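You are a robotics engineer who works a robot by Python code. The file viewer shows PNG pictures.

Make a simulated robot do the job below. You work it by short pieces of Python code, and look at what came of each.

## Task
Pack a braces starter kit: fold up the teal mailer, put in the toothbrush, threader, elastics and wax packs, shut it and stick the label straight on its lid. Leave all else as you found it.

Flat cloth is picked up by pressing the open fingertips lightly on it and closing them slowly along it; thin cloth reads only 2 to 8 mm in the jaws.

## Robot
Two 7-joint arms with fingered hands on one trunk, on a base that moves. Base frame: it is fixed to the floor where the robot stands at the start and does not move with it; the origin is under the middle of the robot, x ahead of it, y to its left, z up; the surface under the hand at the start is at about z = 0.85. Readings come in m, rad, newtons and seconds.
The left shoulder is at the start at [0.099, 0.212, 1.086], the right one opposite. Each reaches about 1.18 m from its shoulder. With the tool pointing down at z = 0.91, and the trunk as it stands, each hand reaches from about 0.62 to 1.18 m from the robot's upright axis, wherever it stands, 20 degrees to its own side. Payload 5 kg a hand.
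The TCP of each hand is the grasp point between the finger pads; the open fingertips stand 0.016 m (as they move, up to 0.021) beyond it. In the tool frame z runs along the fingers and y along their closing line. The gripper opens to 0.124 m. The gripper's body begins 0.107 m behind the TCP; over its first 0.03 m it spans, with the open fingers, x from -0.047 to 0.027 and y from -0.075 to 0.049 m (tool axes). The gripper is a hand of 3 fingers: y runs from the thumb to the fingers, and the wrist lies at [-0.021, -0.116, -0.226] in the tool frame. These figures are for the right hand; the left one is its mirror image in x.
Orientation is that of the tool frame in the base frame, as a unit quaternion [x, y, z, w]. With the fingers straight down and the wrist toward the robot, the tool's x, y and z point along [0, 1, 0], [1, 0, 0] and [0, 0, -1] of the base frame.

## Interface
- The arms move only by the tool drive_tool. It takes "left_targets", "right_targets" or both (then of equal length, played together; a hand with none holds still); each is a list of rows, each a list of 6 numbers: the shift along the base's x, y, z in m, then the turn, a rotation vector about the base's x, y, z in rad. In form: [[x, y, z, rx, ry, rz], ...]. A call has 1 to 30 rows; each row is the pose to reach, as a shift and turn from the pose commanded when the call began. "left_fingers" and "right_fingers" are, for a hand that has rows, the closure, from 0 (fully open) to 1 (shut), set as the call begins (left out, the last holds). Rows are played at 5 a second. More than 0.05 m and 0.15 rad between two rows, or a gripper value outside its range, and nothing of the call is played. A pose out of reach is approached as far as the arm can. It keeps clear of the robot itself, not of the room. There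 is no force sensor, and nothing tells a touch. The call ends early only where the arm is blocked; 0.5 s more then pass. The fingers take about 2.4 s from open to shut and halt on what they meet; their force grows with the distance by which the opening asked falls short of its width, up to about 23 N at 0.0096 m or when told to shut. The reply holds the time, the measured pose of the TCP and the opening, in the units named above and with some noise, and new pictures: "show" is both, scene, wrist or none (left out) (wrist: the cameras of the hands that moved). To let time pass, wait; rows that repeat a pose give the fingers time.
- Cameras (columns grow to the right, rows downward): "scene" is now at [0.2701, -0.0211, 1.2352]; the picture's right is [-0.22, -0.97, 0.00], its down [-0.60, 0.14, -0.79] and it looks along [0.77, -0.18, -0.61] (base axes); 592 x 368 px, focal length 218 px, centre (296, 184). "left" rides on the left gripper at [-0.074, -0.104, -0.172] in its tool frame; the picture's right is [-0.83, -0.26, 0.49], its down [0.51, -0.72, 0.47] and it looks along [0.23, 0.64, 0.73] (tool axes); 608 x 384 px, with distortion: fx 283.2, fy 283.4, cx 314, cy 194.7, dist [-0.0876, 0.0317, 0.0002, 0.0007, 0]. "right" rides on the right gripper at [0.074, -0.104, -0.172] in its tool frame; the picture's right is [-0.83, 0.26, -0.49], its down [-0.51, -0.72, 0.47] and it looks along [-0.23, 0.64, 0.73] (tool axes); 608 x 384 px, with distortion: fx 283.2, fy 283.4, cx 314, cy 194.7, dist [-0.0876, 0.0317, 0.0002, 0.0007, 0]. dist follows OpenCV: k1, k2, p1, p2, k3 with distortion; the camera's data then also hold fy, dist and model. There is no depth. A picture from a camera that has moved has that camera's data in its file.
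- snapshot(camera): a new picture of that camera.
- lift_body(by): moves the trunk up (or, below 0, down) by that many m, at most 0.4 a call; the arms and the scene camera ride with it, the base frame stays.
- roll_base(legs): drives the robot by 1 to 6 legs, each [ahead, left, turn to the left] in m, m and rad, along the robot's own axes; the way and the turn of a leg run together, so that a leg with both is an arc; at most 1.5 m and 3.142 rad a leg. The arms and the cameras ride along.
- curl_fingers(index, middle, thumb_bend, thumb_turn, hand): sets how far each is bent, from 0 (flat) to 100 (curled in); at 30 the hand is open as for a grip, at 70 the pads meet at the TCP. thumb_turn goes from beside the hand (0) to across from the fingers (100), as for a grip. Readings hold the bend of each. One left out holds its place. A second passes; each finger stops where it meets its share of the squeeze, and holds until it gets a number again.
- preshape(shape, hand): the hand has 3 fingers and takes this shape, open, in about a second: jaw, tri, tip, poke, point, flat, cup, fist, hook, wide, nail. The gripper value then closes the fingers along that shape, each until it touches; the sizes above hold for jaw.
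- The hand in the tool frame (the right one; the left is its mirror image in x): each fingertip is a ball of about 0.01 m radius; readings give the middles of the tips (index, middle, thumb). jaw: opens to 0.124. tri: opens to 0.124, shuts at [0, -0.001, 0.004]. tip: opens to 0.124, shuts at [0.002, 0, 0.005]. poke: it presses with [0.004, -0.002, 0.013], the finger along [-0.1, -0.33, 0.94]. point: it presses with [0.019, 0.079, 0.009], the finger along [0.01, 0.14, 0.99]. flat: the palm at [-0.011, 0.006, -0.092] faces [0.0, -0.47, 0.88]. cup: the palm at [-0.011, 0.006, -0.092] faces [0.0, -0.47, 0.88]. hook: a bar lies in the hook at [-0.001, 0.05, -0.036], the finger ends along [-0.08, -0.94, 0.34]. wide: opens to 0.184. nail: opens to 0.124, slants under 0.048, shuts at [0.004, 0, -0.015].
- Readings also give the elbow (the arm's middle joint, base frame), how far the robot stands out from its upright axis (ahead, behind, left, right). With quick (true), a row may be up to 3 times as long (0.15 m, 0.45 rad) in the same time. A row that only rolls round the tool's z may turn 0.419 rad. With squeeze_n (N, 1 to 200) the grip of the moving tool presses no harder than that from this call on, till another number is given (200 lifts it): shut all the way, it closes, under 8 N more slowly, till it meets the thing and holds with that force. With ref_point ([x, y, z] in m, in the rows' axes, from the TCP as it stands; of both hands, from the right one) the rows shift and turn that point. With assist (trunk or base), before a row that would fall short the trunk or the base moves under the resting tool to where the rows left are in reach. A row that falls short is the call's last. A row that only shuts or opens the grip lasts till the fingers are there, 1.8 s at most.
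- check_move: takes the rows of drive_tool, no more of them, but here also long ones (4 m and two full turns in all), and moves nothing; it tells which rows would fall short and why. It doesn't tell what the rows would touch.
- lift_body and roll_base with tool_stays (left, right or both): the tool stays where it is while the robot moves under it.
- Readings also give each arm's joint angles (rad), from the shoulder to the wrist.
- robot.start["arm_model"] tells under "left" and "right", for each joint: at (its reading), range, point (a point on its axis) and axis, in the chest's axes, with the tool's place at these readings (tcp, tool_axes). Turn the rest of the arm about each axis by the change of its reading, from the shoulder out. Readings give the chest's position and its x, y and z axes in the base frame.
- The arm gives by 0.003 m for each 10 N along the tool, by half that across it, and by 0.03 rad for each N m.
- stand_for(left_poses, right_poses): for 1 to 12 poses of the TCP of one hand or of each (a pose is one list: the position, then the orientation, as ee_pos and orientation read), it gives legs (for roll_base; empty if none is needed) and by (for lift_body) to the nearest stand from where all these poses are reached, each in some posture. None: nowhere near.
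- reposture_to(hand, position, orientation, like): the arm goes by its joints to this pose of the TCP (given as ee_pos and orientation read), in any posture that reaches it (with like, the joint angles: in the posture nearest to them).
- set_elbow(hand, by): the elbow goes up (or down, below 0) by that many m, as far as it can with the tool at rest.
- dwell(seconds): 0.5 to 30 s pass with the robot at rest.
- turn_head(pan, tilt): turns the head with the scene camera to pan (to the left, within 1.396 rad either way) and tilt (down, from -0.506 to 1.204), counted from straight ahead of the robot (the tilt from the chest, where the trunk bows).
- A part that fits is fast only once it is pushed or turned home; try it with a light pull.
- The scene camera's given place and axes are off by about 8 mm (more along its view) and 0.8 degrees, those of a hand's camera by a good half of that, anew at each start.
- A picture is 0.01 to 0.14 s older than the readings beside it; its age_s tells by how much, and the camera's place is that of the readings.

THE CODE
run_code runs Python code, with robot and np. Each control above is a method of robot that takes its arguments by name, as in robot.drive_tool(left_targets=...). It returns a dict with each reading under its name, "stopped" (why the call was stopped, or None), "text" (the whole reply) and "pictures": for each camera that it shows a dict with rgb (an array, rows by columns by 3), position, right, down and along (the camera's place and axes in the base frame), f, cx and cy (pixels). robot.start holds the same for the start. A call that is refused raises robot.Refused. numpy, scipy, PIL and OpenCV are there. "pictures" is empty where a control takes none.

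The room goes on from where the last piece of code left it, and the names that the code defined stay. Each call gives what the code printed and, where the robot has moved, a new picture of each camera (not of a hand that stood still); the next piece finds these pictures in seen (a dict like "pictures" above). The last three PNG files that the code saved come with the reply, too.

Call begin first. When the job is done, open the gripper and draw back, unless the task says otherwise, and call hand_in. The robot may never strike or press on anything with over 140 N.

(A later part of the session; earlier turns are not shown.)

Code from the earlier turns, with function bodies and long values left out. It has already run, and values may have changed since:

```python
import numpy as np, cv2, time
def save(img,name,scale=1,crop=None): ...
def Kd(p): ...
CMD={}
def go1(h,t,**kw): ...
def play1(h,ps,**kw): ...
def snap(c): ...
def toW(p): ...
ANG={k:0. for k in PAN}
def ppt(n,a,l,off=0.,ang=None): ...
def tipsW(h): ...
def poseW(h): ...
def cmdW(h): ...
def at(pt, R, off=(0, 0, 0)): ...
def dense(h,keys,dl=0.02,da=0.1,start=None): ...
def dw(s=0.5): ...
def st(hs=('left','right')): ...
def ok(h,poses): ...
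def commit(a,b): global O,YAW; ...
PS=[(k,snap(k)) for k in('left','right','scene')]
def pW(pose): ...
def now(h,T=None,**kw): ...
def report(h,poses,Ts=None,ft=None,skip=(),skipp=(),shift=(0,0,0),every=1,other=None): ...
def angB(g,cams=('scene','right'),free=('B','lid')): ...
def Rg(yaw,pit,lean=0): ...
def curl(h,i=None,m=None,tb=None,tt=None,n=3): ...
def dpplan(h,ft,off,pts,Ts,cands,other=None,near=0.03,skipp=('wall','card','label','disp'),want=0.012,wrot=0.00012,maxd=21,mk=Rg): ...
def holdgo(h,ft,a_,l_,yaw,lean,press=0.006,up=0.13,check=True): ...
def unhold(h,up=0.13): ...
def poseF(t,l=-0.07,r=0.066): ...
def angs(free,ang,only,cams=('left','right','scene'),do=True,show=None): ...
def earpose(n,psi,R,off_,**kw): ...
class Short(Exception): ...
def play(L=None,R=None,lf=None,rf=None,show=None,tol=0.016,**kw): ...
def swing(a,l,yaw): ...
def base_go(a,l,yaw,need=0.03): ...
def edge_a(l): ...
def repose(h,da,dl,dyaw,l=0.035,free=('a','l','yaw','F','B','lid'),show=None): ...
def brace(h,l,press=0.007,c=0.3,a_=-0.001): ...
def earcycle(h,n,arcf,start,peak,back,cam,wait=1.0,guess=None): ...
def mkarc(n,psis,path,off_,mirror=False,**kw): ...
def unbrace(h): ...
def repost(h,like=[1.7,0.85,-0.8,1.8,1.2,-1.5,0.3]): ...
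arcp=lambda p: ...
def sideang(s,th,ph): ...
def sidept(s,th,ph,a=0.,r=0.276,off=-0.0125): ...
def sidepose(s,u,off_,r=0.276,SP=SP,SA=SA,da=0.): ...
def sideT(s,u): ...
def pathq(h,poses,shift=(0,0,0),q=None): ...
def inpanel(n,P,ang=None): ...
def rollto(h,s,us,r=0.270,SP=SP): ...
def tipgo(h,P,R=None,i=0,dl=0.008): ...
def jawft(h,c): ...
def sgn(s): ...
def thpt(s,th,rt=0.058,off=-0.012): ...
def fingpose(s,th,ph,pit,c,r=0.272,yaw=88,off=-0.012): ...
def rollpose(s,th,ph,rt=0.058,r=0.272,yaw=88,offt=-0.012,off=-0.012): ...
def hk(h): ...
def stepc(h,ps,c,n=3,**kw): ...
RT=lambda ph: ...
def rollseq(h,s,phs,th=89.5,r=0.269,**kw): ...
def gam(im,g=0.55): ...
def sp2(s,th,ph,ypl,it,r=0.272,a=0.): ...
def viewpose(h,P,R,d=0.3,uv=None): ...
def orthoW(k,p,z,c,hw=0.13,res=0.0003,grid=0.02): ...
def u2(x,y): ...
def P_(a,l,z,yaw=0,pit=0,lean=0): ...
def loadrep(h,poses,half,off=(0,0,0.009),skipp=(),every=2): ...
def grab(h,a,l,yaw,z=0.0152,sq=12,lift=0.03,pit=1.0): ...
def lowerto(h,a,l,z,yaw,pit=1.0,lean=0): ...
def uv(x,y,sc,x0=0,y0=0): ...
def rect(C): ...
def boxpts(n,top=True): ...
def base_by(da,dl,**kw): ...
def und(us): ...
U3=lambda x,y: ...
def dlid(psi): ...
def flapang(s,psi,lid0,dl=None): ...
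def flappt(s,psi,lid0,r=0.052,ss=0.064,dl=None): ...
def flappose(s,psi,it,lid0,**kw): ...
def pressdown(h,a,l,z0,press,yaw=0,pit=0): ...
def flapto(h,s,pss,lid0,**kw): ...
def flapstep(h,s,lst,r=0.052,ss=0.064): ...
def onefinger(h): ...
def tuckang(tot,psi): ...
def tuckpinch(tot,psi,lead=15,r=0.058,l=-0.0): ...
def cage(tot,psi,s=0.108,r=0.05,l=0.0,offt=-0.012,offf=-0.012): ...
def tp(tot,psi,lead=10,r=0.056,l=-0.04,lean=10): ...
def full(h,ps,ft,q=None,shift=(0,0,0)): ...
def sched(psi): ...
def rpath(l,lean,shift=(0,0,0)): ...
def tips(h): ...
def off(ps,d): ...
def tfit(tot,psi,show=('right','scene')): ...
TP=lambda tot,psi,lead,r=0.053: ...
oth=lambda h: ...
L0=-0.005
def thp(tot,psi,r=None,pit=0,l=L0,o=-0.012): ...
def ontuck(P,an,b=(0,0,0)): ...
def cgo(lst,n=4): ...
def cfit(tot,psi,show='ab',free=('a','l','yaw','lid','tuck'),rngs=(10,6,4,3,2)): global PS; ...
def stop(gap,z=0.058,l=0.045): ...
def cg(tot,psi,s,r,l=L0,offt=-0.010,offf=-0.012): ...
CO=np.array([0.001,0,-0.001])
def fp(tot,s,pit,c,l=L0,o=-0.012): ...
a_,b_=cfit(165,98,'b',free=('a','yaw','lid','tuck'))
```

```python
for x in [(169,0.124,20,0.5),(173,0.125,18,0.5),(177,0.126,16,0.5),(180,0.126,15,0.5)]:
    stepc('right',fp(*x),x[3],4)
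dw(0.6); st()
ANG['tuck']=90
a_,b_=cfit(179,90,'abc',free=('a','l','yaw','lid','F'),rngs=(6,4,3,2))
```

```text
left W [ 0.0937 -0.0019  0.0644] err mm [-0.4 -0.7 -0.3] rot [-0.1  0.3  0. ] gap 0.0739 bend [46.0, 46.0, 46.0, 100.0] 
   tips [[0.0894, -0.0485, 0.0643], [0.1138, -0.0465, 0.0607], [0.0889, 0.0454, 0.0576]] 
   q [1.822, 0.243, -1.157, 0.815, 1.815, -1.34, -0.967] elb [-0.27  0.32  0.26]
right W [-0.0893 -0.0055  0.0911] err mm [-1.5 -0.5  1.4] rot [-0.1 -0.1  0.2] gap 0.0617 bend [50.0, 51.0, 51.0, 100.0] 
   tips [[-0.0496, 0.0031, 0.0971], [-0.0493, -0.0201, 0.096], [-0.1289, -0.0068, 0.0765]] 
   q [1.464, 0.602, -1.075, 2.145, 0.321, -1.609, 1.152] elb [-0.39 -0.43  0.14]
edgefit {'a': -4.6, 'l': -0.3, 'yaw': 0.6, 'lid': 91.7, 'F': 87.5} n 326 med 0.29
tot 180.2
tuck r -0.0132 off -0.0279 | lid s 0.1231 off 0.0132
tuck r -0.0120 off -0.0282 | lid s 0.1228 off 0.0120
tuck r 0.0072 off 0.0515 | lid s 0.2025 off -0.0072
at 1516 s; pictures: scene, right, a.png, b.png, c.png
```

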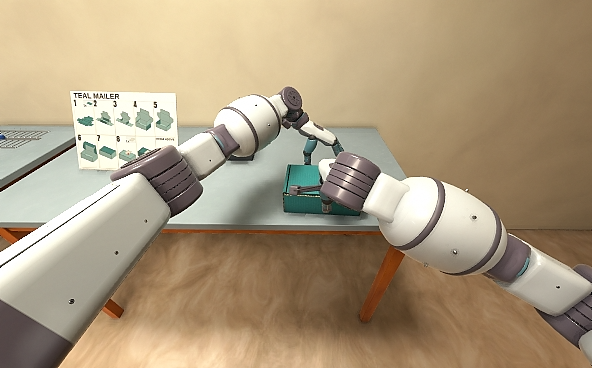

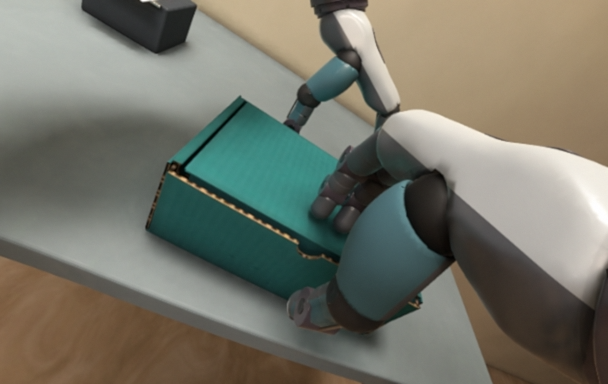

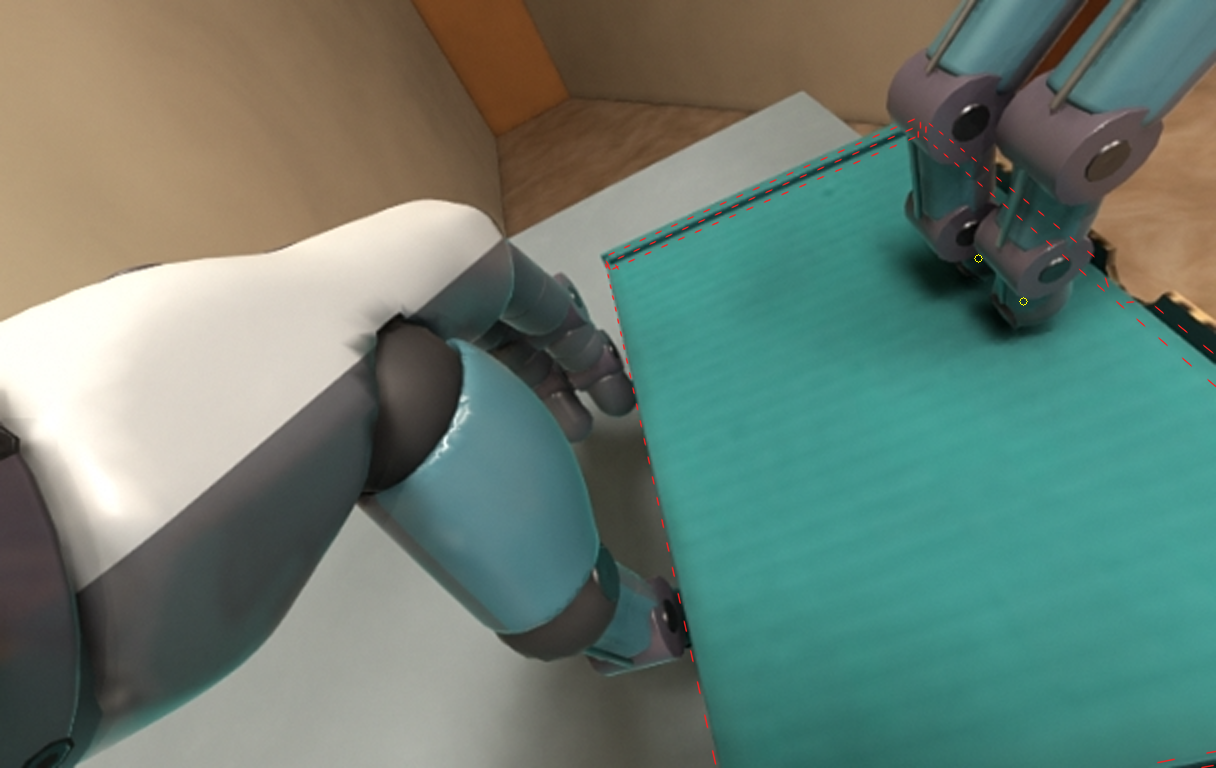

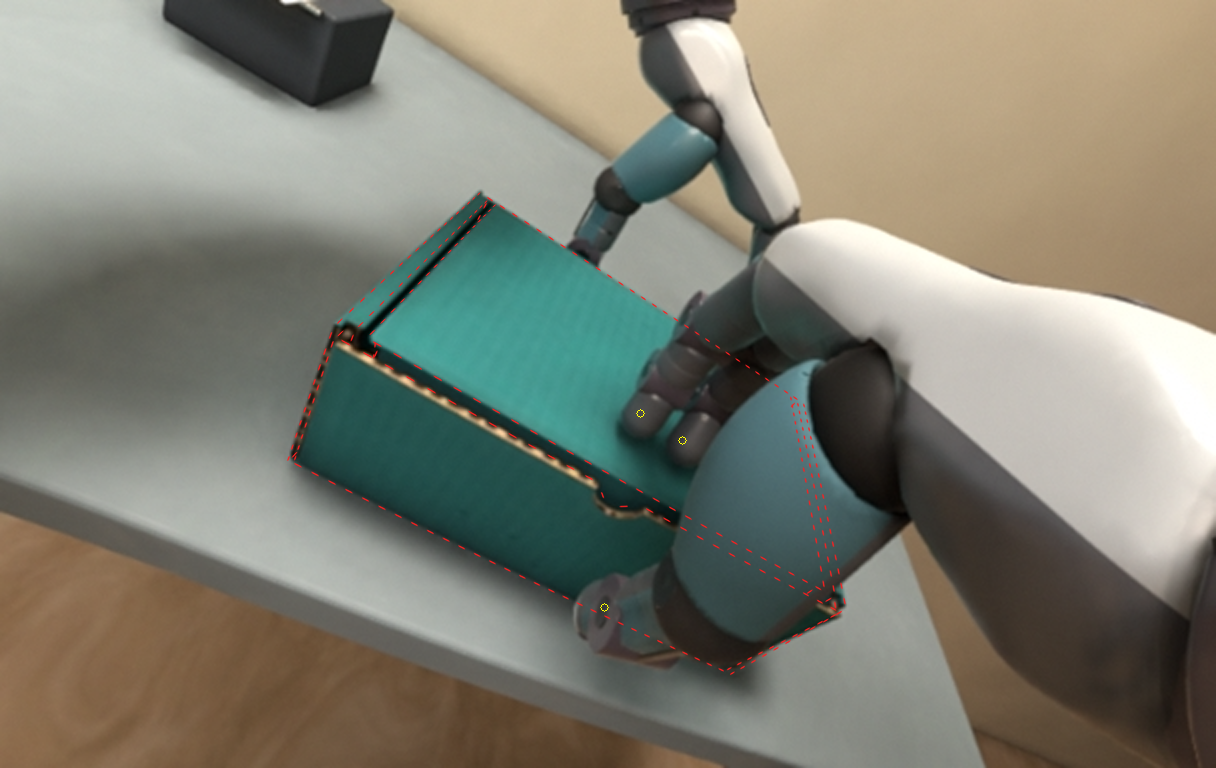

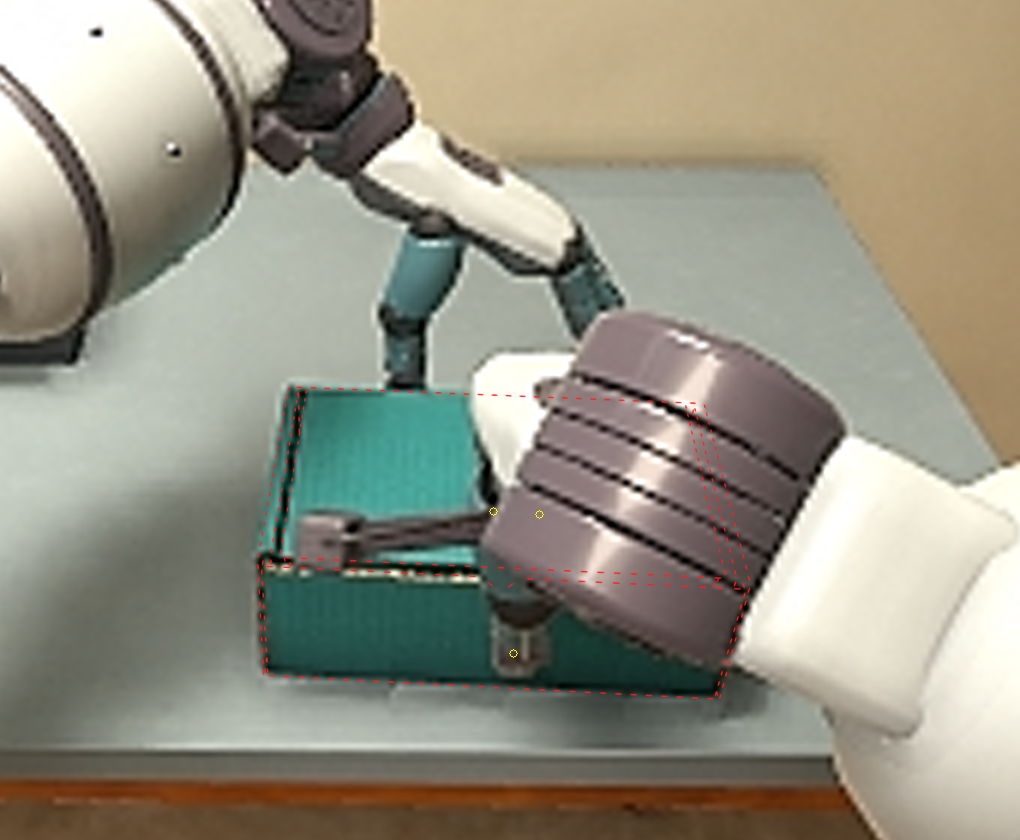

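```python
for t_ in (181,182,183):
    stepc('right',fp(t_,0.126,15,0.5),0.5,3); dw(0.5); print(t_,((poseW('right')[0]-cmdW('right')[0])*1000).round(1),tipsW('right')[:2,2].round(4))
dw(1.0)
go1('right',off(CMD['right'],(0,0,0.02)),dl=0.003); dw(1.0); st(['right'])
a_,b_=cfit(179,90,'abc',free=('a','l','yaw','lid','F'),rngs=(6,4,3,2))
```

```text
181 [-2.   0.8  1.8] [0.0953 0.0954]
182 [-1.4 -1.   1.5] [0.0929 0.0926]
183 [-2.4 -0.6  4.2] [0.0936 0.0931]
right W [-0.09   -0.004   0.1054] err mm [-1.8  1.   2.3] rot [ 0.1 -0.1  0.2] gap 0.0615 bend [50.0, 50.0, 51.0, 100.0] 
   tips [[-0.0503, 0.0046, 0.1114], [-0.0509, -0.0197, 0.1106], [-0.1297, -0.0052, 0.0908]] 
   q [1.484, 0.599, -1.066, 2.152, 0.342, -1.63, 1.148] elb [-0.38 -0.43  0.15]
edgefit {'a': -5.5, 'l': -1.0, 'yaw': 1.0, 'lid': 91.7, 'F': 86.9} n 356 med 0.31
tot 180.2
tuck r -0.0274 off -0.0280 | lid s 0.1230 off 0.0274
tuck r -0.0266 off -0.0275 | lid s 0.1235 off 0.0266
tuck r -0.0070 off 0.0514 | lid s 0.2024 off 0.0070
at 1524 s; pictures: scene, right, a.png, b.png, c.png
```

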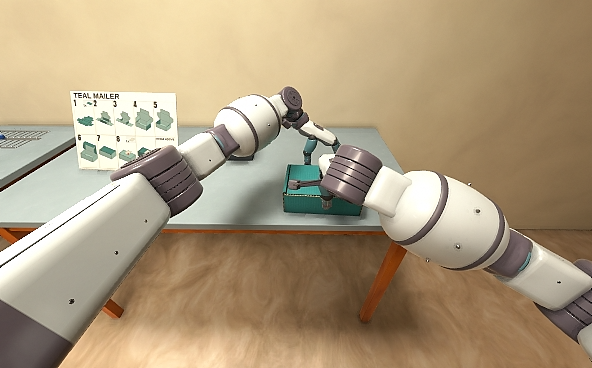

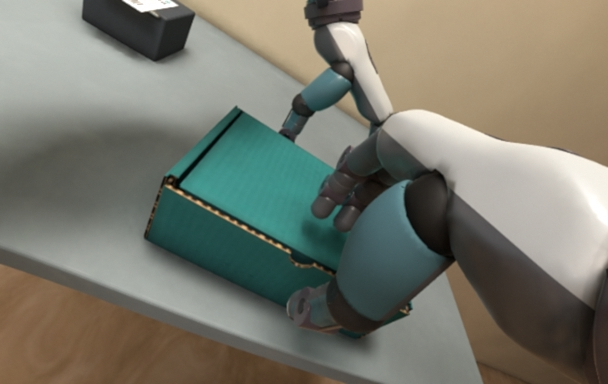

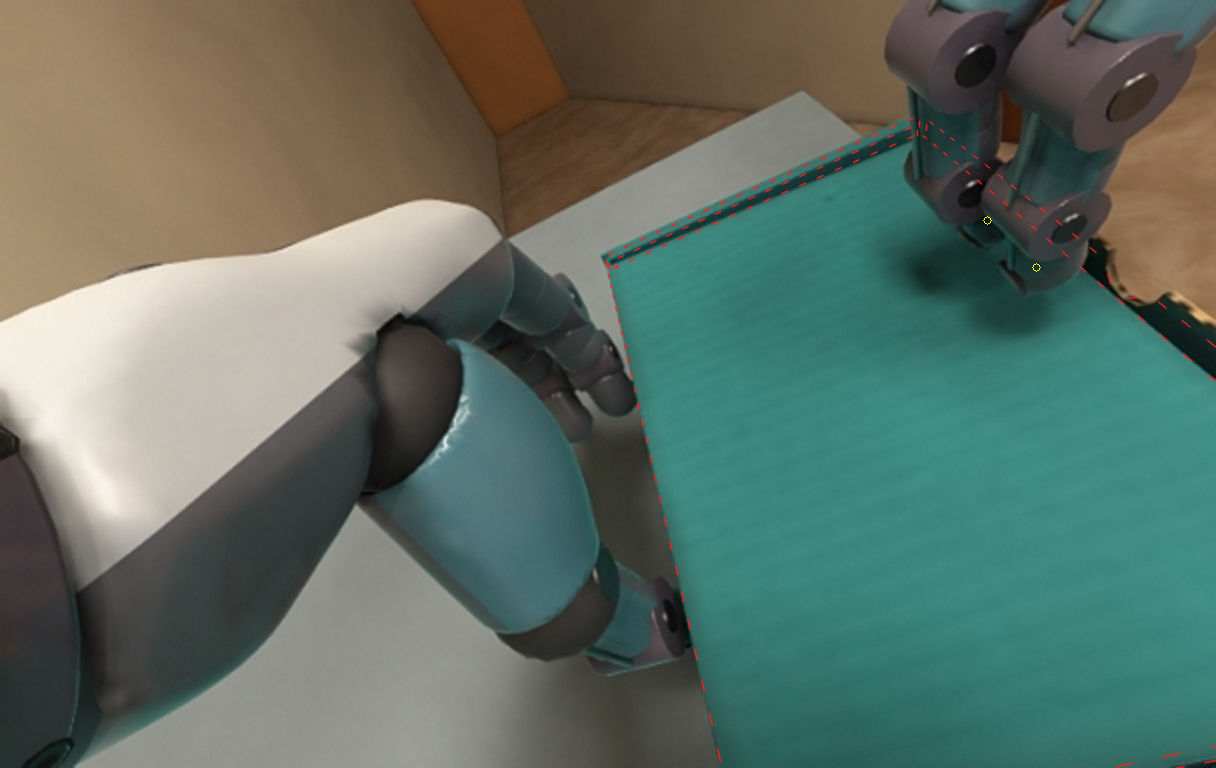

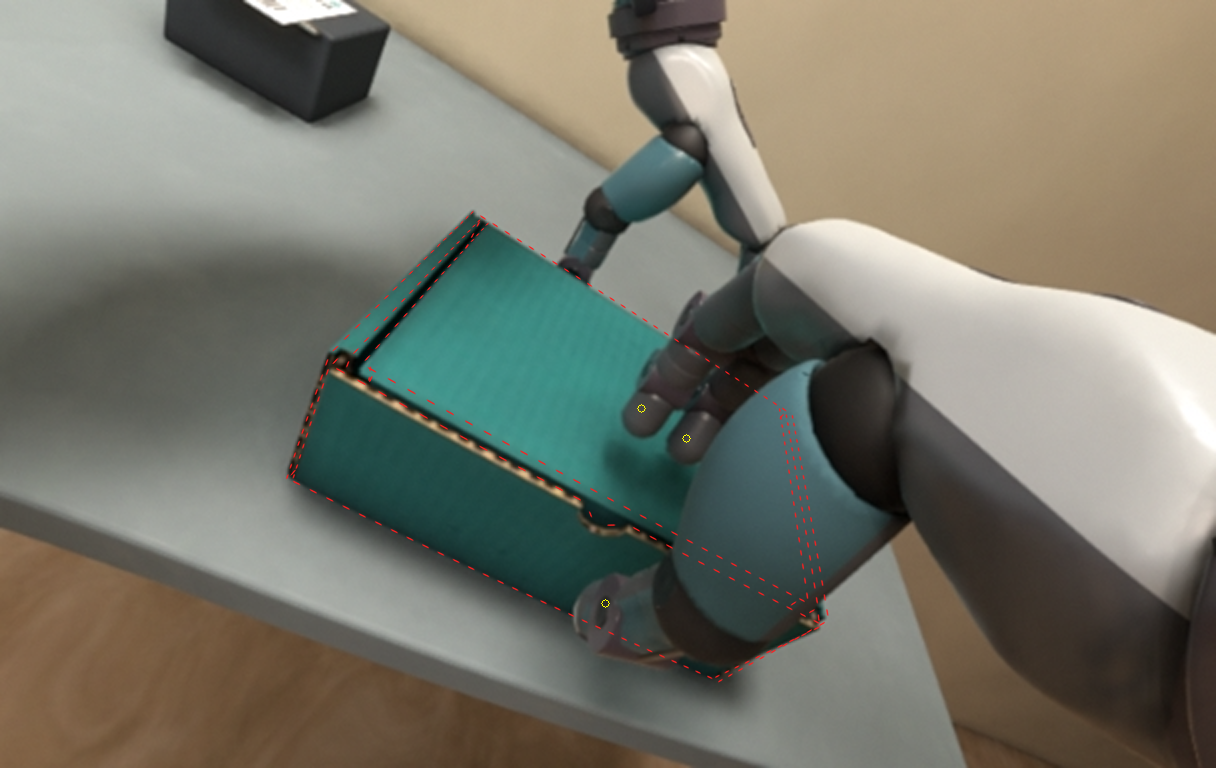

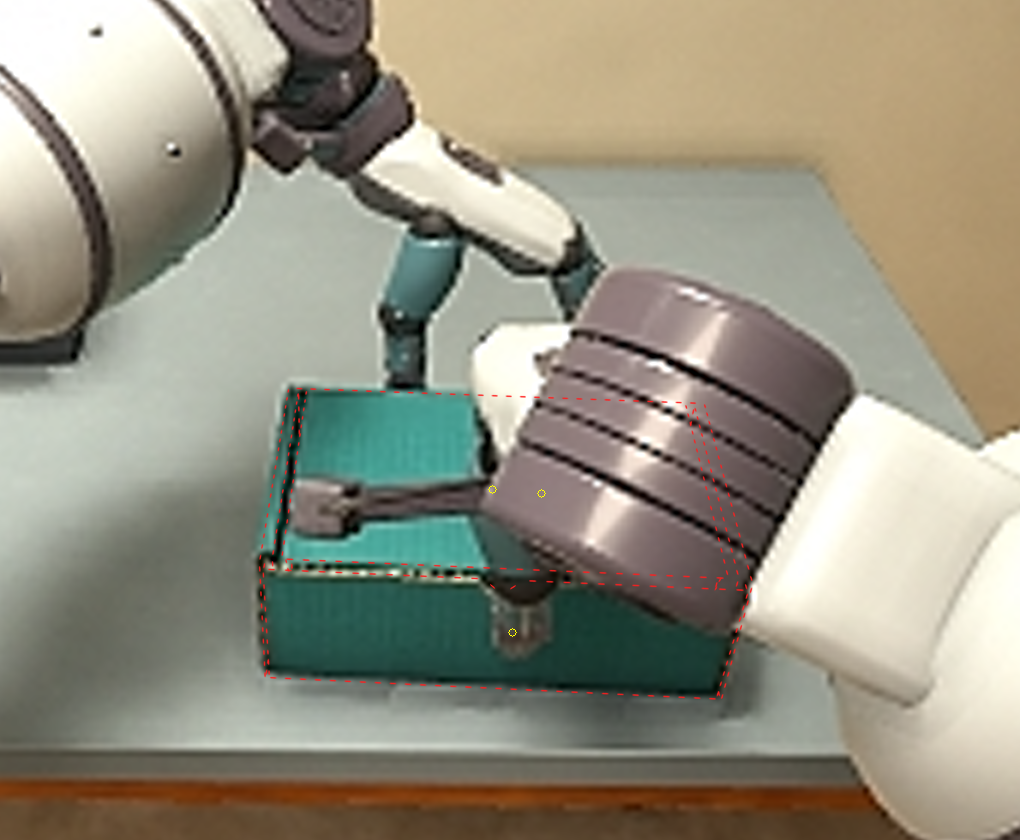

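```python
commit(dict(a_,lid=92.5,tuck=88,F=86),(b_[0]*0.6,b_[1]*0.6,b_[2]*0.6))
kr=[off(CMD['right'],(0,0,0.05)),P_(-0.06,-0.12,0.19,10,10,0),P_(-0.03,-0.22,0.17,20,0,0)]
kl=[off(CMD['left'],(0.015,0,0)),off(CMD['left'],(0.025,0,0.09)),P_(0.09,0.18,0.17,-70,4,-8),P_(0.0,0.22,0.17,-25,0,0)]
report('right',dense('right',kr),every=5); report('left',dense('left',kl),every=4); print(ok('right',kr),ok('left',kl))
play1('right',dense('right',kr)); play1('left',dense('left',kl[:1],dl=0.005)); play1('left',dense('left',kl[1:])); dw(1.0); st()
a_,b_=cfit(181,88,'abc',free=('a','l','yaw','lid','F','B'),rngs=(6,4,3,2))
```

```text
O [ 0.684  -0.2139  0.85  ] YAW -15.08 {'F': 86.0, 'B': 88.5, 'lid': 92.5, 'tuck': 88.0, 'eFL': 90.0, 'eBL': 90.0, 'SL': 90.0, 'spL': 90.0, 'IL': 90.0, 'dL': 93.8, 'eFR': 90.0, 'eBR': 90.0, 'SR': 90.0, 'spR': 90.0, 'IR': 90.0, 'dR': 90.0}
0 ik 0.000 mg 0.36 [ 1.5  0.6 -1.1  2.2  0.4 -1.6  1.1] lid/midT:31 F/thbT:37 tuck/midT:39 
5 ik 0.000 mg 0.36 [ 1.6  0.7 -1.   2.1  0.6 -1.5  1.1] F/thbT:68 lid/thbT:73 tuck/thbT:73 
10 ik 0.000 mg 0.46 [ 1.6  0.9 -1.   2.1  0.9 -1.4  0.8] SR/thbT:84 spR/thbT:85 F/thbT:86 
15 ik 0.000 mg 0.66 [ 1.7  1.  -0.9  1.9  1.1 -1.3  0.4] spR/idxT:100 SR/idxT:100 IR/idxT:104 
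0 ik 0.000 mg 0.60 [ 1.8  0.2 -1.2  0.7  1.8 -1.4 -1. ] B/idxT:18 lid/thb:19 table/thbT:47 
4 ik 0.000 mg 0.59 [ 1.9  0.2 -1.1  0.7  1.8 -1.4 -1. ] B/thbT:47 lid/thbT:47 dL/thbT:76 
8 ik 0.000 mg 0.61 [ 1.9  0.3 -1.1  0.9  1.8 -1.4 -0.9] B/thbT:61 lid/thbT:61 dL/thbT:63 
12 ik 0.000 mg 0.64 [ 1.9  0.5 -1.1  1.   1.8 -1.4 -0.8] B/idxT:73 lid/idxT:73 SL/thbT:78 
16 ik 0.000 mg 0.72 [ 1.9  0.6 -1.1  1.2  1.8 -1.3 -0.6] SL/idxT:75 spL/idxT:75 B/idxT:76 
20 ik 0.000 mg 0.88 [ 1.9  0.8 -1.2  1.6  1.5 -1.1 -0.1] SL/idxT:80 spL/idxT:80 B/idxT:83 
24 ik 0.000 mg 0.71 [ 1.9  0.9 -1.3  1.8  1.2 -1.2  0.5] spL/idxT:96 SL/idxT:96 IL/idxT:100 
every row is in reach every row is in reach
left W [-0.0003  0.2181  0.1713] err mm [-0.3 -1.9  1.3] rot [ 0.1 -0.2 -0. ] gap 0.074 bend [46.0, 46.0, 46.0, 100.0] 
   tips [[0.0378, 0.1911, 0.1668], [0.0483, 0.2134, 0.1668], [-0.0435, 0.2387, 0.1677]] 
   q [1.892, 0.906, -1.244, 1.806, 1.204, -1.189, 0.485] elb [-0.4   0.6   0.31]
right W [-0.0342 -0.2198  0.1732] err mm [-4.2  0.2  3.2] rot [-0.2 -0.   0. ] gap 0.0615 bend [50.0, 50.0, 51.0, 100.0] 
   tips [[0.0004, -0.1982, 0.1687], [0.0096, -0.2204, 0.1689], [-0.0734, -0.2353, 0.1694]] 
   q [1.588, 0.922, -0.833, 1.868, 1.114, -1.372, 0.4] elb [-0.45 -0.54  0.24]
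edgefit {'a': 1.1, 'l': -0.2, 'yaw': 0.1, 'lid': 90.9, 'F': 86.7, 'B': 90.2} n 859 med 0.35
tot 181.1
tuck r -0.0882 off -0.0731 | lid s 0.0748 off 0.0856
tuck r -0.0886 off -0.0824 | lid s 0.0656 off 0.0857
tuck r -0.0877 off 0.0006 | lid s 0.1486 off 0.0877
at 1535 s; pictures: scene, right, left, a.png, b.png, c.png
```

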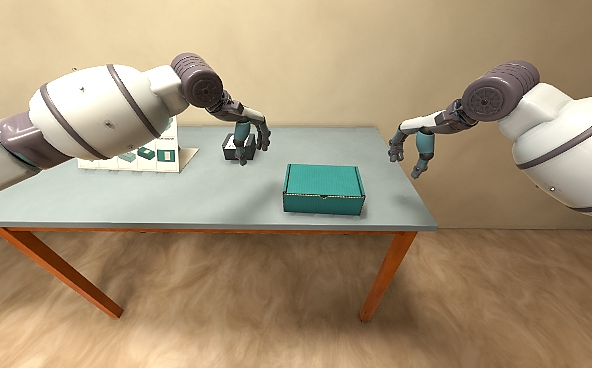

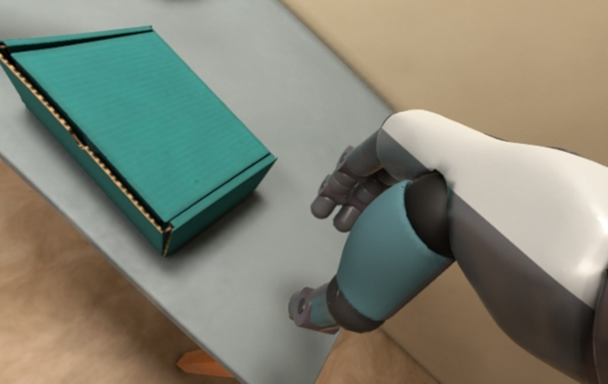

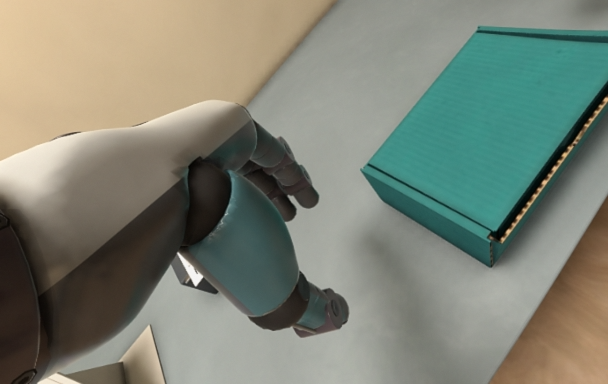

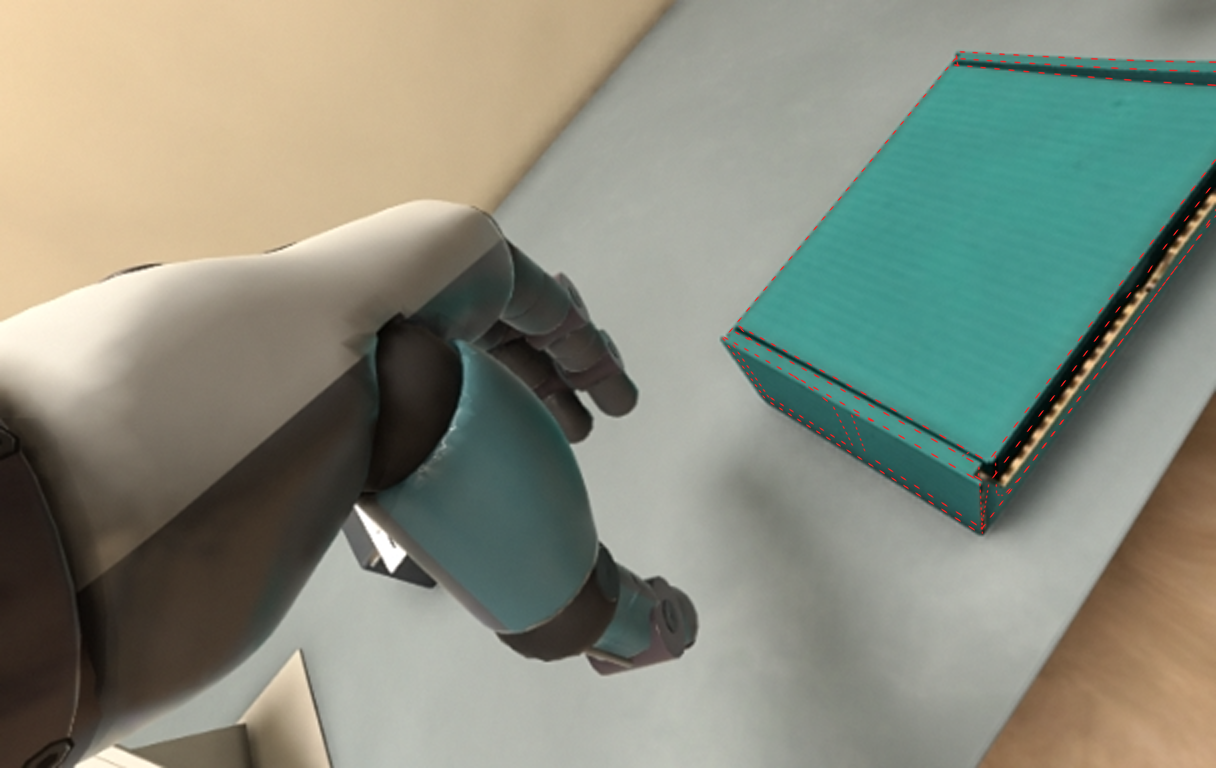

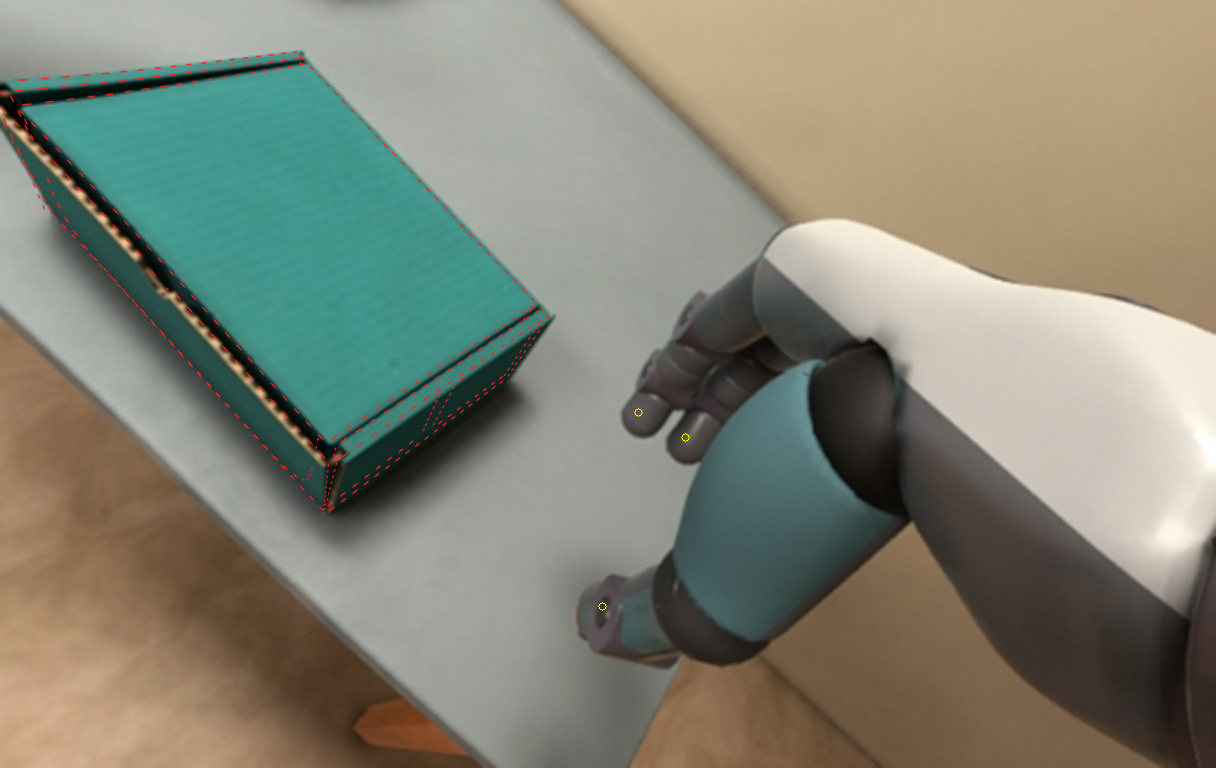

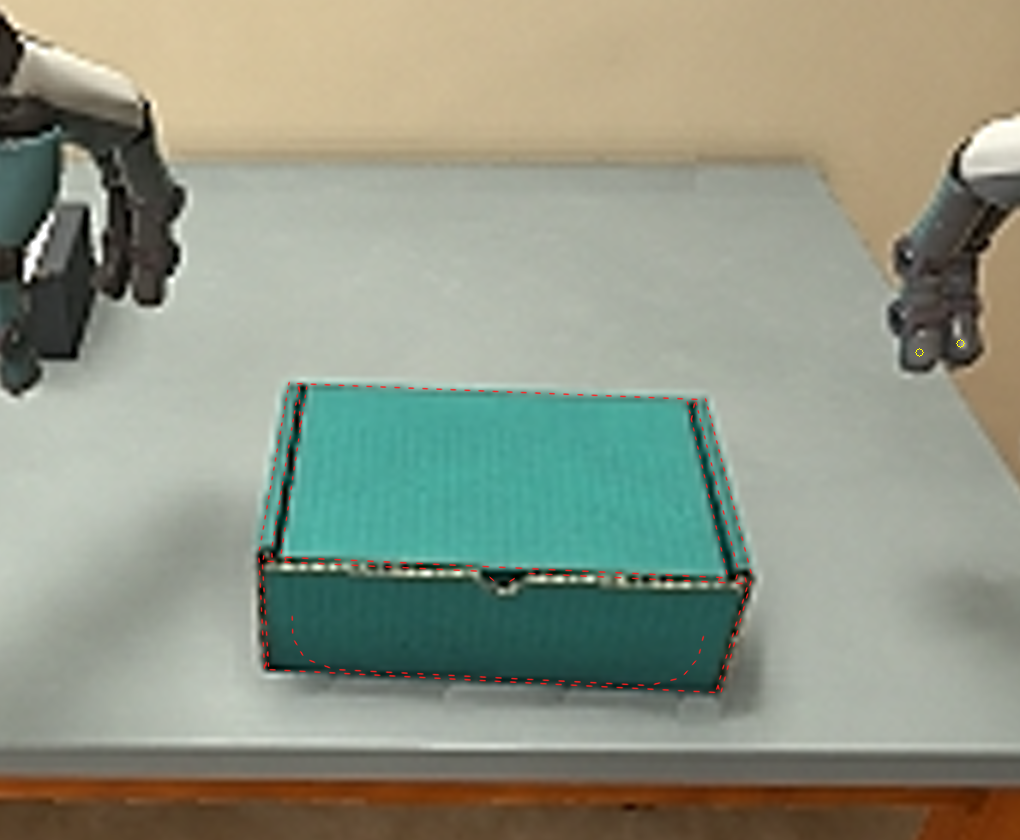

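```python
commit(a_,b_)
LAB0=np.array([[1.077,0.087,0.921],[1.054,0.013,0.921],[0.939,0.043,0.921],[0.959,0.110,0.921]])
LW=np.array([toW(x) for x in LAB0]); print(LW.round(3)); rect(LW)
print([toW(x).round(3) for x in ([0.938,0.305,0.85],[1.019,0.70,0.85])])
for j in robot.start['arm_model']['left']['joints'] if 'joints' in robot.start['arm_model']['left'] else [robot.start['arm_model']['left']]: print(j)
for R in (Rg(0,0,0),Rg(10,20,0),Rg(20,35,0),Rg(0,45,0)):
    ps=viewpose('left',LW.mean(0),R,d=0.3,uv=(430,150)); print(pW(ps)[0].round(3)); report('left',[ps],other=oth('right'))
```

```text
O [ 0.685  -0.2144  0.85  ] YAW -14.97 {'F': 86.7, 'B': 90.2, 'lid': 90.9, 'tuck': 88.0, 'eFL': 90.0, 'eBL': 90.0, 'SL': 90.0, 'spL': 90.0, 'IL': 90.0, 'dL': 93.8, 'eFR': 90.0, 'eBR': 90.0, 'SR': 90.0, 'spR': 90.0, 'IR': 90.0, 'dR': 90.0}
[[0.301 0.392 0.071]
 [0.298 0.315 0.071]
 [0.179 0.314 0.071]
 [0.181 0.384 0.071]]
centre [0.2396 0.3514 0.071 ] e1 0.0737 @-92.0 e2 0.1195 @-177.8
[array([0.11 , 0.567, 0.   ]), array([0.086, 0.97 , 0.   ])]
{'at': [1.83102, 0.61628, -0.7367, 2.14204, 0.91543, -2.0101, 1.02521], 'range': [[-1.15192, 2.96706], [-0.40143, 2.56563], [-2.56563, 2.56563], [0.03491, 2.51327], [-2.86234, 2.86234], [-2.00713, 2.00713], [-3.00197, 3.00197]], 'point': [[0.02, 0.1279, 0.0], [0.02, 0.2117, 0.0], [0.1332, 0.2947, 0.0301], [0.4039, 0.4686, 0.1297], [0.393, 0.3661, 0.2328], [0.3116, 0.1337, 0.4048], [0.3643, 0.1337, 0.3889]], 'axis': [[0.0, -1.0, 0.0], [-0.2573, 0.0, 0.9663], [-0.7885, -0.578, -0.21], [0.5866, -0.6044, -0.539], [0.2709, 0.7737, -0.5727], [-0.2476, -0.5189, -0.8182], [-0.9571, -0.0001, 0.2896]], 'slides': [False, False, False, False, False, False, False], 'tcp': [0.5382, 0.1124, 0.2911], 'tool_axes': [[-0.0001, 1.0, 0.0], [0.8073, 0.0001, 0.5901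], [0.5901, 0.0, -0.8073]]}
[0.165 0.478 0.135]
0 ik 0.000 mg 0.93 [ 1.9  0.9 -1.2  1.2  1.2 -1.1  0.3] card2/palm:48 card/midT:62 disp/idxT:73 hh 571
[0.128 0.46  0.105]
0 ik 0.000 mg 0.93 [ 1.7  1.  -1.2  1.6  0.6 -0.9  1. ] disp/idxT:67 card2/mid:68 card/midT:69 hh 518
[0.105 0.437 0.08 ]
0 ik 0.000 mg 0.76 [ 1.5  1.  -1.2  1.8  0.  -1.1  1.5] table/thbT:40 label/idxT:64 disp/idxT:70 hh 465
[0.142 0.478 0.063]
0 ik 0.000 mg 0.96 [ 1.2  1.  -0.8  1.6 -0.1 -0.4  1.3] table/thbT:17 card2/mid:58 card/mid:58 hh 573
at 1535 s; pictures: none, as the robot has not moved
```

```python
kl=[P_(0.04,0.30,0.17,0,10,0),P_(0.09,0.42,0.13,12,22,0)]
report('left',dense('left',kl),every=4); t=ok('left',kl); print(t)
if t.startswith('every'):
    play1('left',dense('left',kl)); dw(0.6); now('left')
    pL1=snap('left'); save(cv2.resize(pL1['rgb'],None,fx=2.5,fy=2.5,interpolation=cv2.INTER_CUBIC),'a.png')
```

```text
0 ik 0.000 mg 0.70 [ 1.9  0.9 -1.2  1.8  1.1 -1.2  0.6] SL/idxT:111 spL/idxT:111 IL/idxT:115 
4 ik 0.000 mg 0.67 [ 1.8  1.  -1.2  1.8  0.8 -1.2  0.9] label/midT:132 table/thbT:148 disp/midT:155 
8 ik 0.000 mg 0.70 [ 1.8  1.  -1.2  1.8  0.7 -1.1  1. ] label/idxT:98 table/thbT:119 disp/idxT:120 
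11 ik 0.000 mg 0.75 [ 1.7  1.1 -1.2  1.8  0.5 -1.   1.1] label/idxT:82 disp/idxT:95 table/thbT:98 
every row is in reach
left label/idxT:80 disp/idxT:93 table/thbT:97 card/midT:108
at 1539 s; pictures: scene, left, a.png
```

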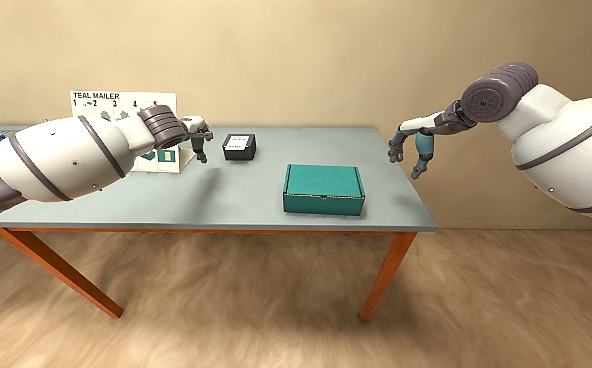

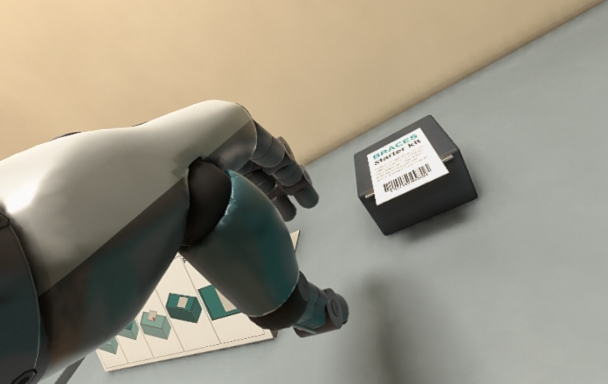

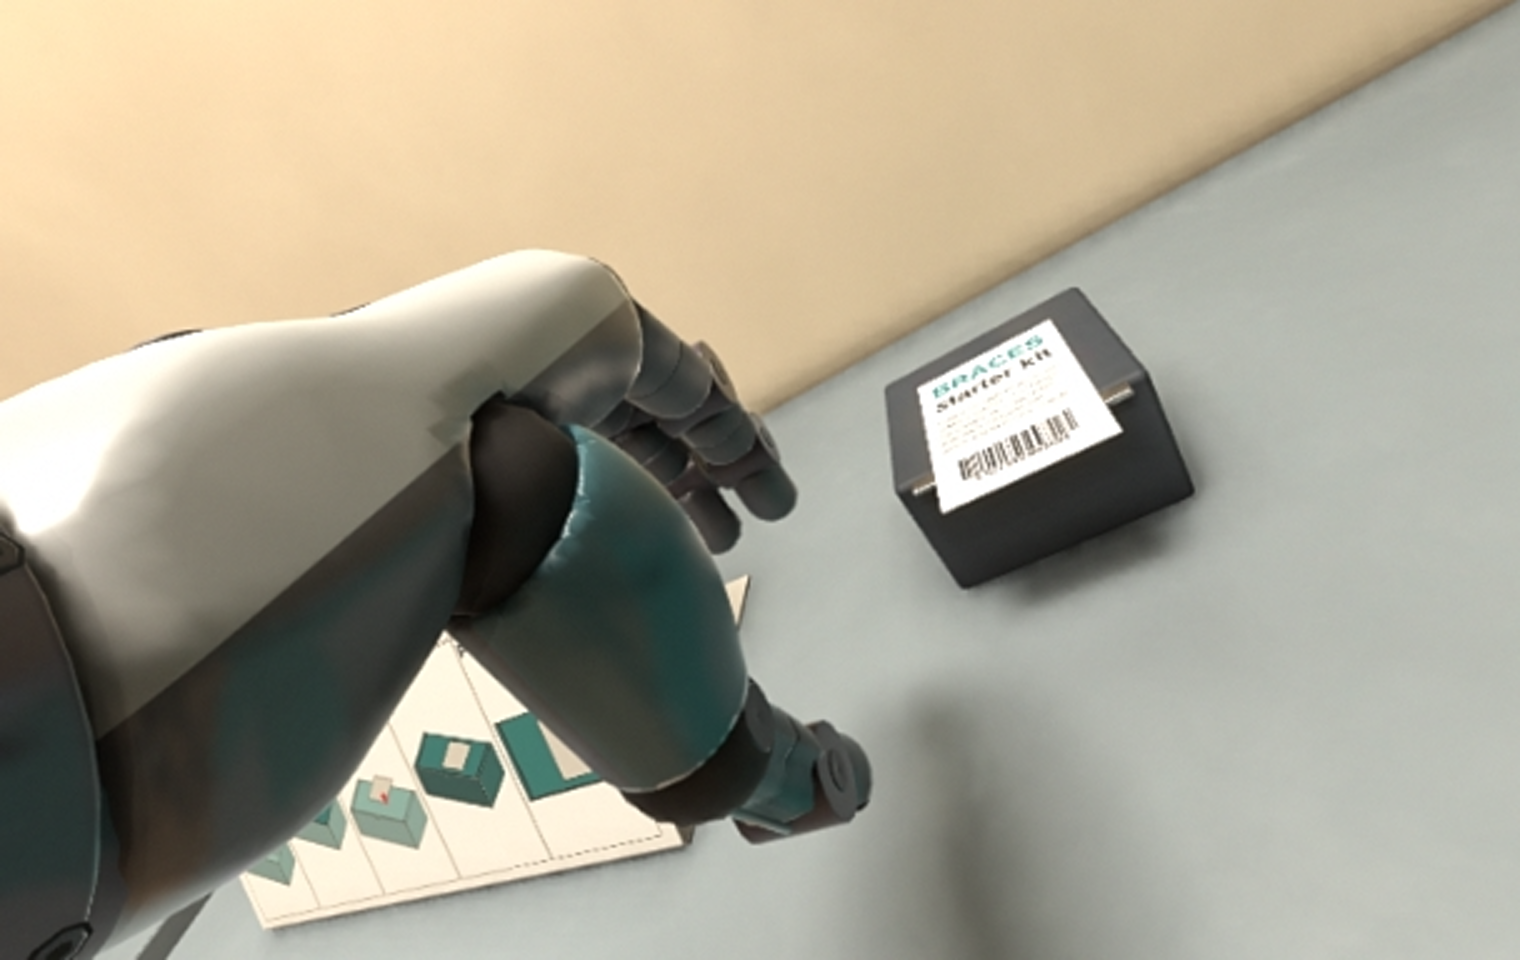

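```python
kl=[P_(0.0,0.50,0.14,45,30,0),P_(-0.02,0.58,0.13,55,35,0)]
report('left',dense('left',kl),every=4); t=ok('left',kl); print(t)
if t.startswith('every'):
    play1('left',dense('left',kl)); dw(0.6); now('left'); st(['left'])
    pL2=snap('left'); save(cv2.resize(pL2['rgb'],None,fx=2.5,fy=2.5,interpolation=cv2.INTER_CUBIC),'a.png')
```

```text
0 ik 0.000 mg 0.71 [ 1.7  1.1 -1.2  1.8  0.4 -1.1  1.2] card/midT:93 label/idxT:97 table/thbT:99 
4 ik 0.000 mg 0.56 [ 1.7  1.1 -1.2  1.9  0.3 -1.4  1.5] card/midT:72 table/thbT:101 card2/idxT:111 
8 ik 0.000 mg 0.37 [ 1.6  1.1 -1.2  1.9  0.2 -1.6  1.6] card/idxT:82 table/thbT:97 card2/idxT:130 
11 ik 0.000 mg 0.33 [ 1.6  1.2 -1.2  1.9  0.1 -1.7  1.7] table/thbT:89 card/idxT:92 card2/idxT:142 
every row is in reach
left table/thbT:90 card/idxT:95 card2/idxT:145 SL/cam:263
left W [-0.0226  0.5787  0.131 ] err mm [-2.6 -1.3  1. ] rot [-0.   0.1 -0. ] gap 0.074 bend [46.0, 46.0, 46.0, 100.0] 
   tips [[0.0074, 0.6068, 0.1535], [-0.0127, 0.6211, 0.1535], [-0.0444, 0.5483, 0.1008]] 
   q [1.606, 1.18, -1.248, 1.92, 0.119, -1.679, 1.655] elb [-0.52  0.68  0.28]
at 1542 s; pictures: scene, left, a.png
```

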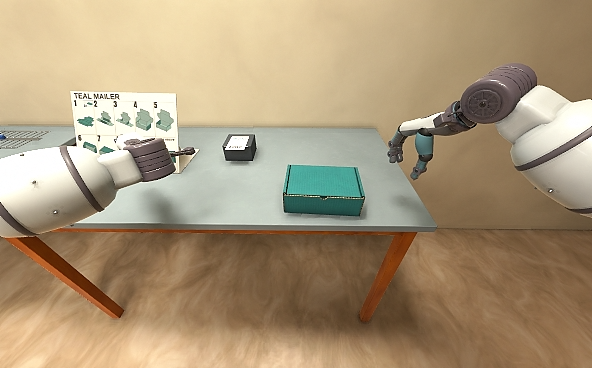

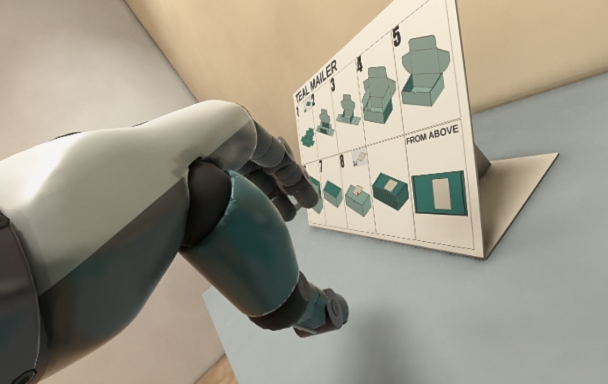

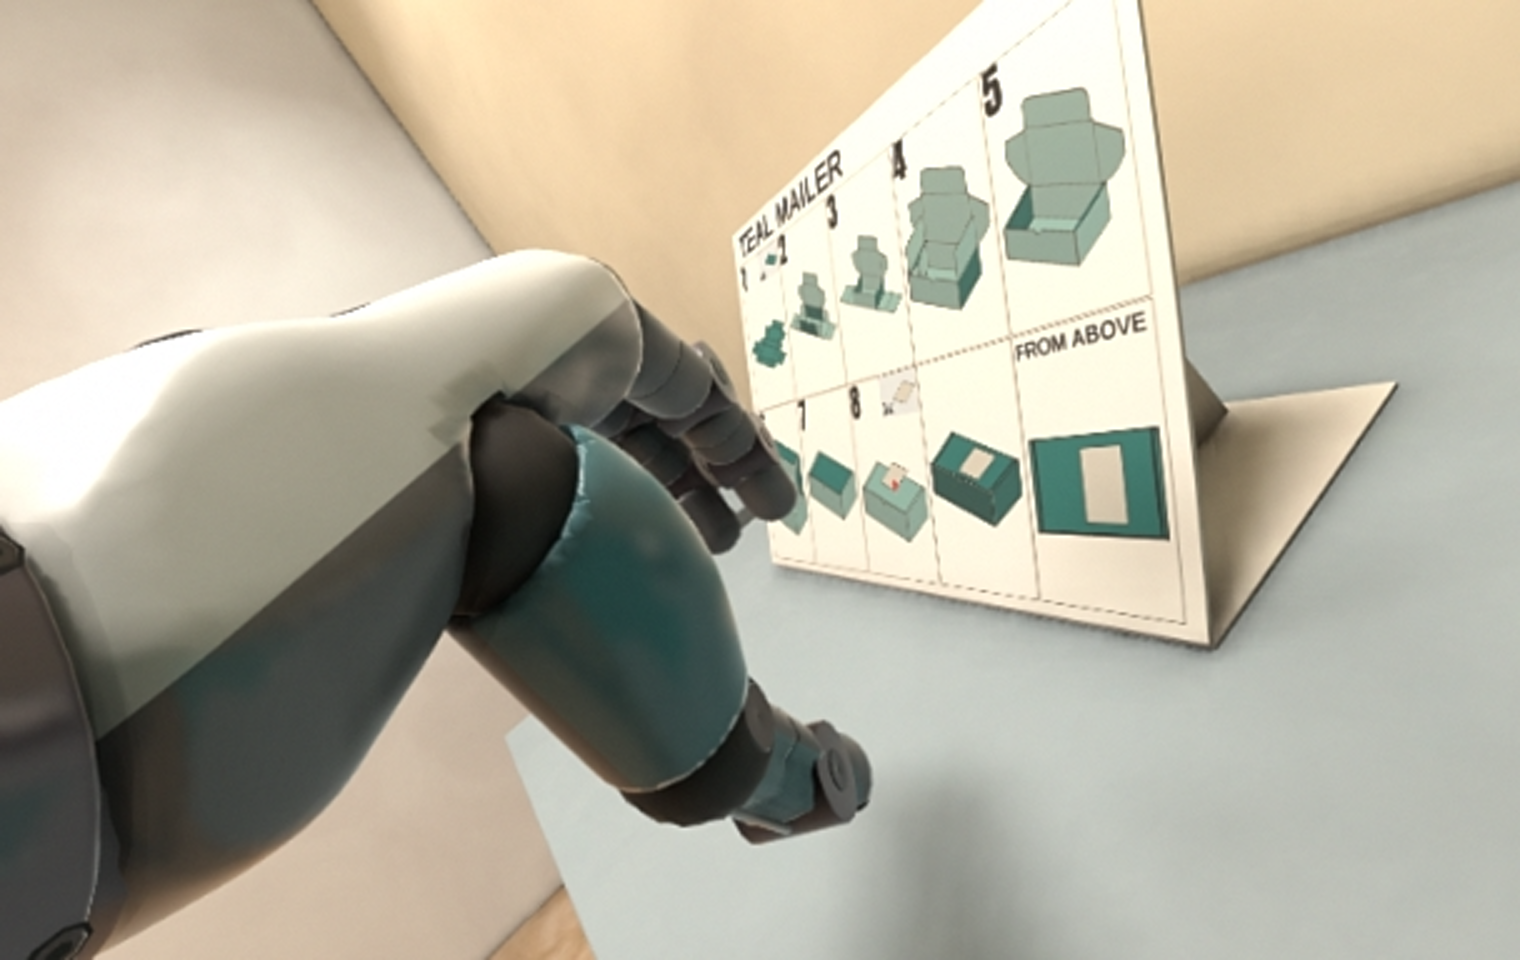

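```python
K_,d_=Kd(pL2)
acc=np.mean([snap('left')['rgb'].astype(np.float32) for _ in range(6)],0).astype(np.uint8)
und=lambda pts: cv2.undistortPoints(np.array(pts,np.float32).reshape(-1,1,2),K_,np.array(d_,float),P=K_).reshape(-1,2)
f=lambda L:[((x+0.5)/2.5-0.5,(y+0.5)/2.5-0.5) for x,y in L]
src=und(f([(1029,437),(1158,427),(1169,540),(1039,534)])); sc_=2000
dst=np.array([[-0.122,-0.080],[0.122,-0.080],[0.122,0.080],[-0.122,0.080]])
H_=cv2.getPerspectiveTransform(src,dst.astype(np.float32))
print(cv2.perspectiveTransform(und(f([(1079,447),(1121,445),(1128,524),(1085,522)]))[None],H_).round(4))
T_=np.array([[1500,0,1150],[0,1500,350],[0,0,1.]])
ui=cv2.undistort(acc,K_,np.array(d_,float))
save(cv2.warpPerspective(ui,T_@H_,(1450,620),flags=cv2.INTER_CUBIC),'a.png')
```

```text
[[[-0.0215 -0.0587]
  [ 0.0564 -0.0579]
  [ 0.055   0.0589]
  [-0.0246  0.0578]]]
at 1542 s; pictures: a.png
```

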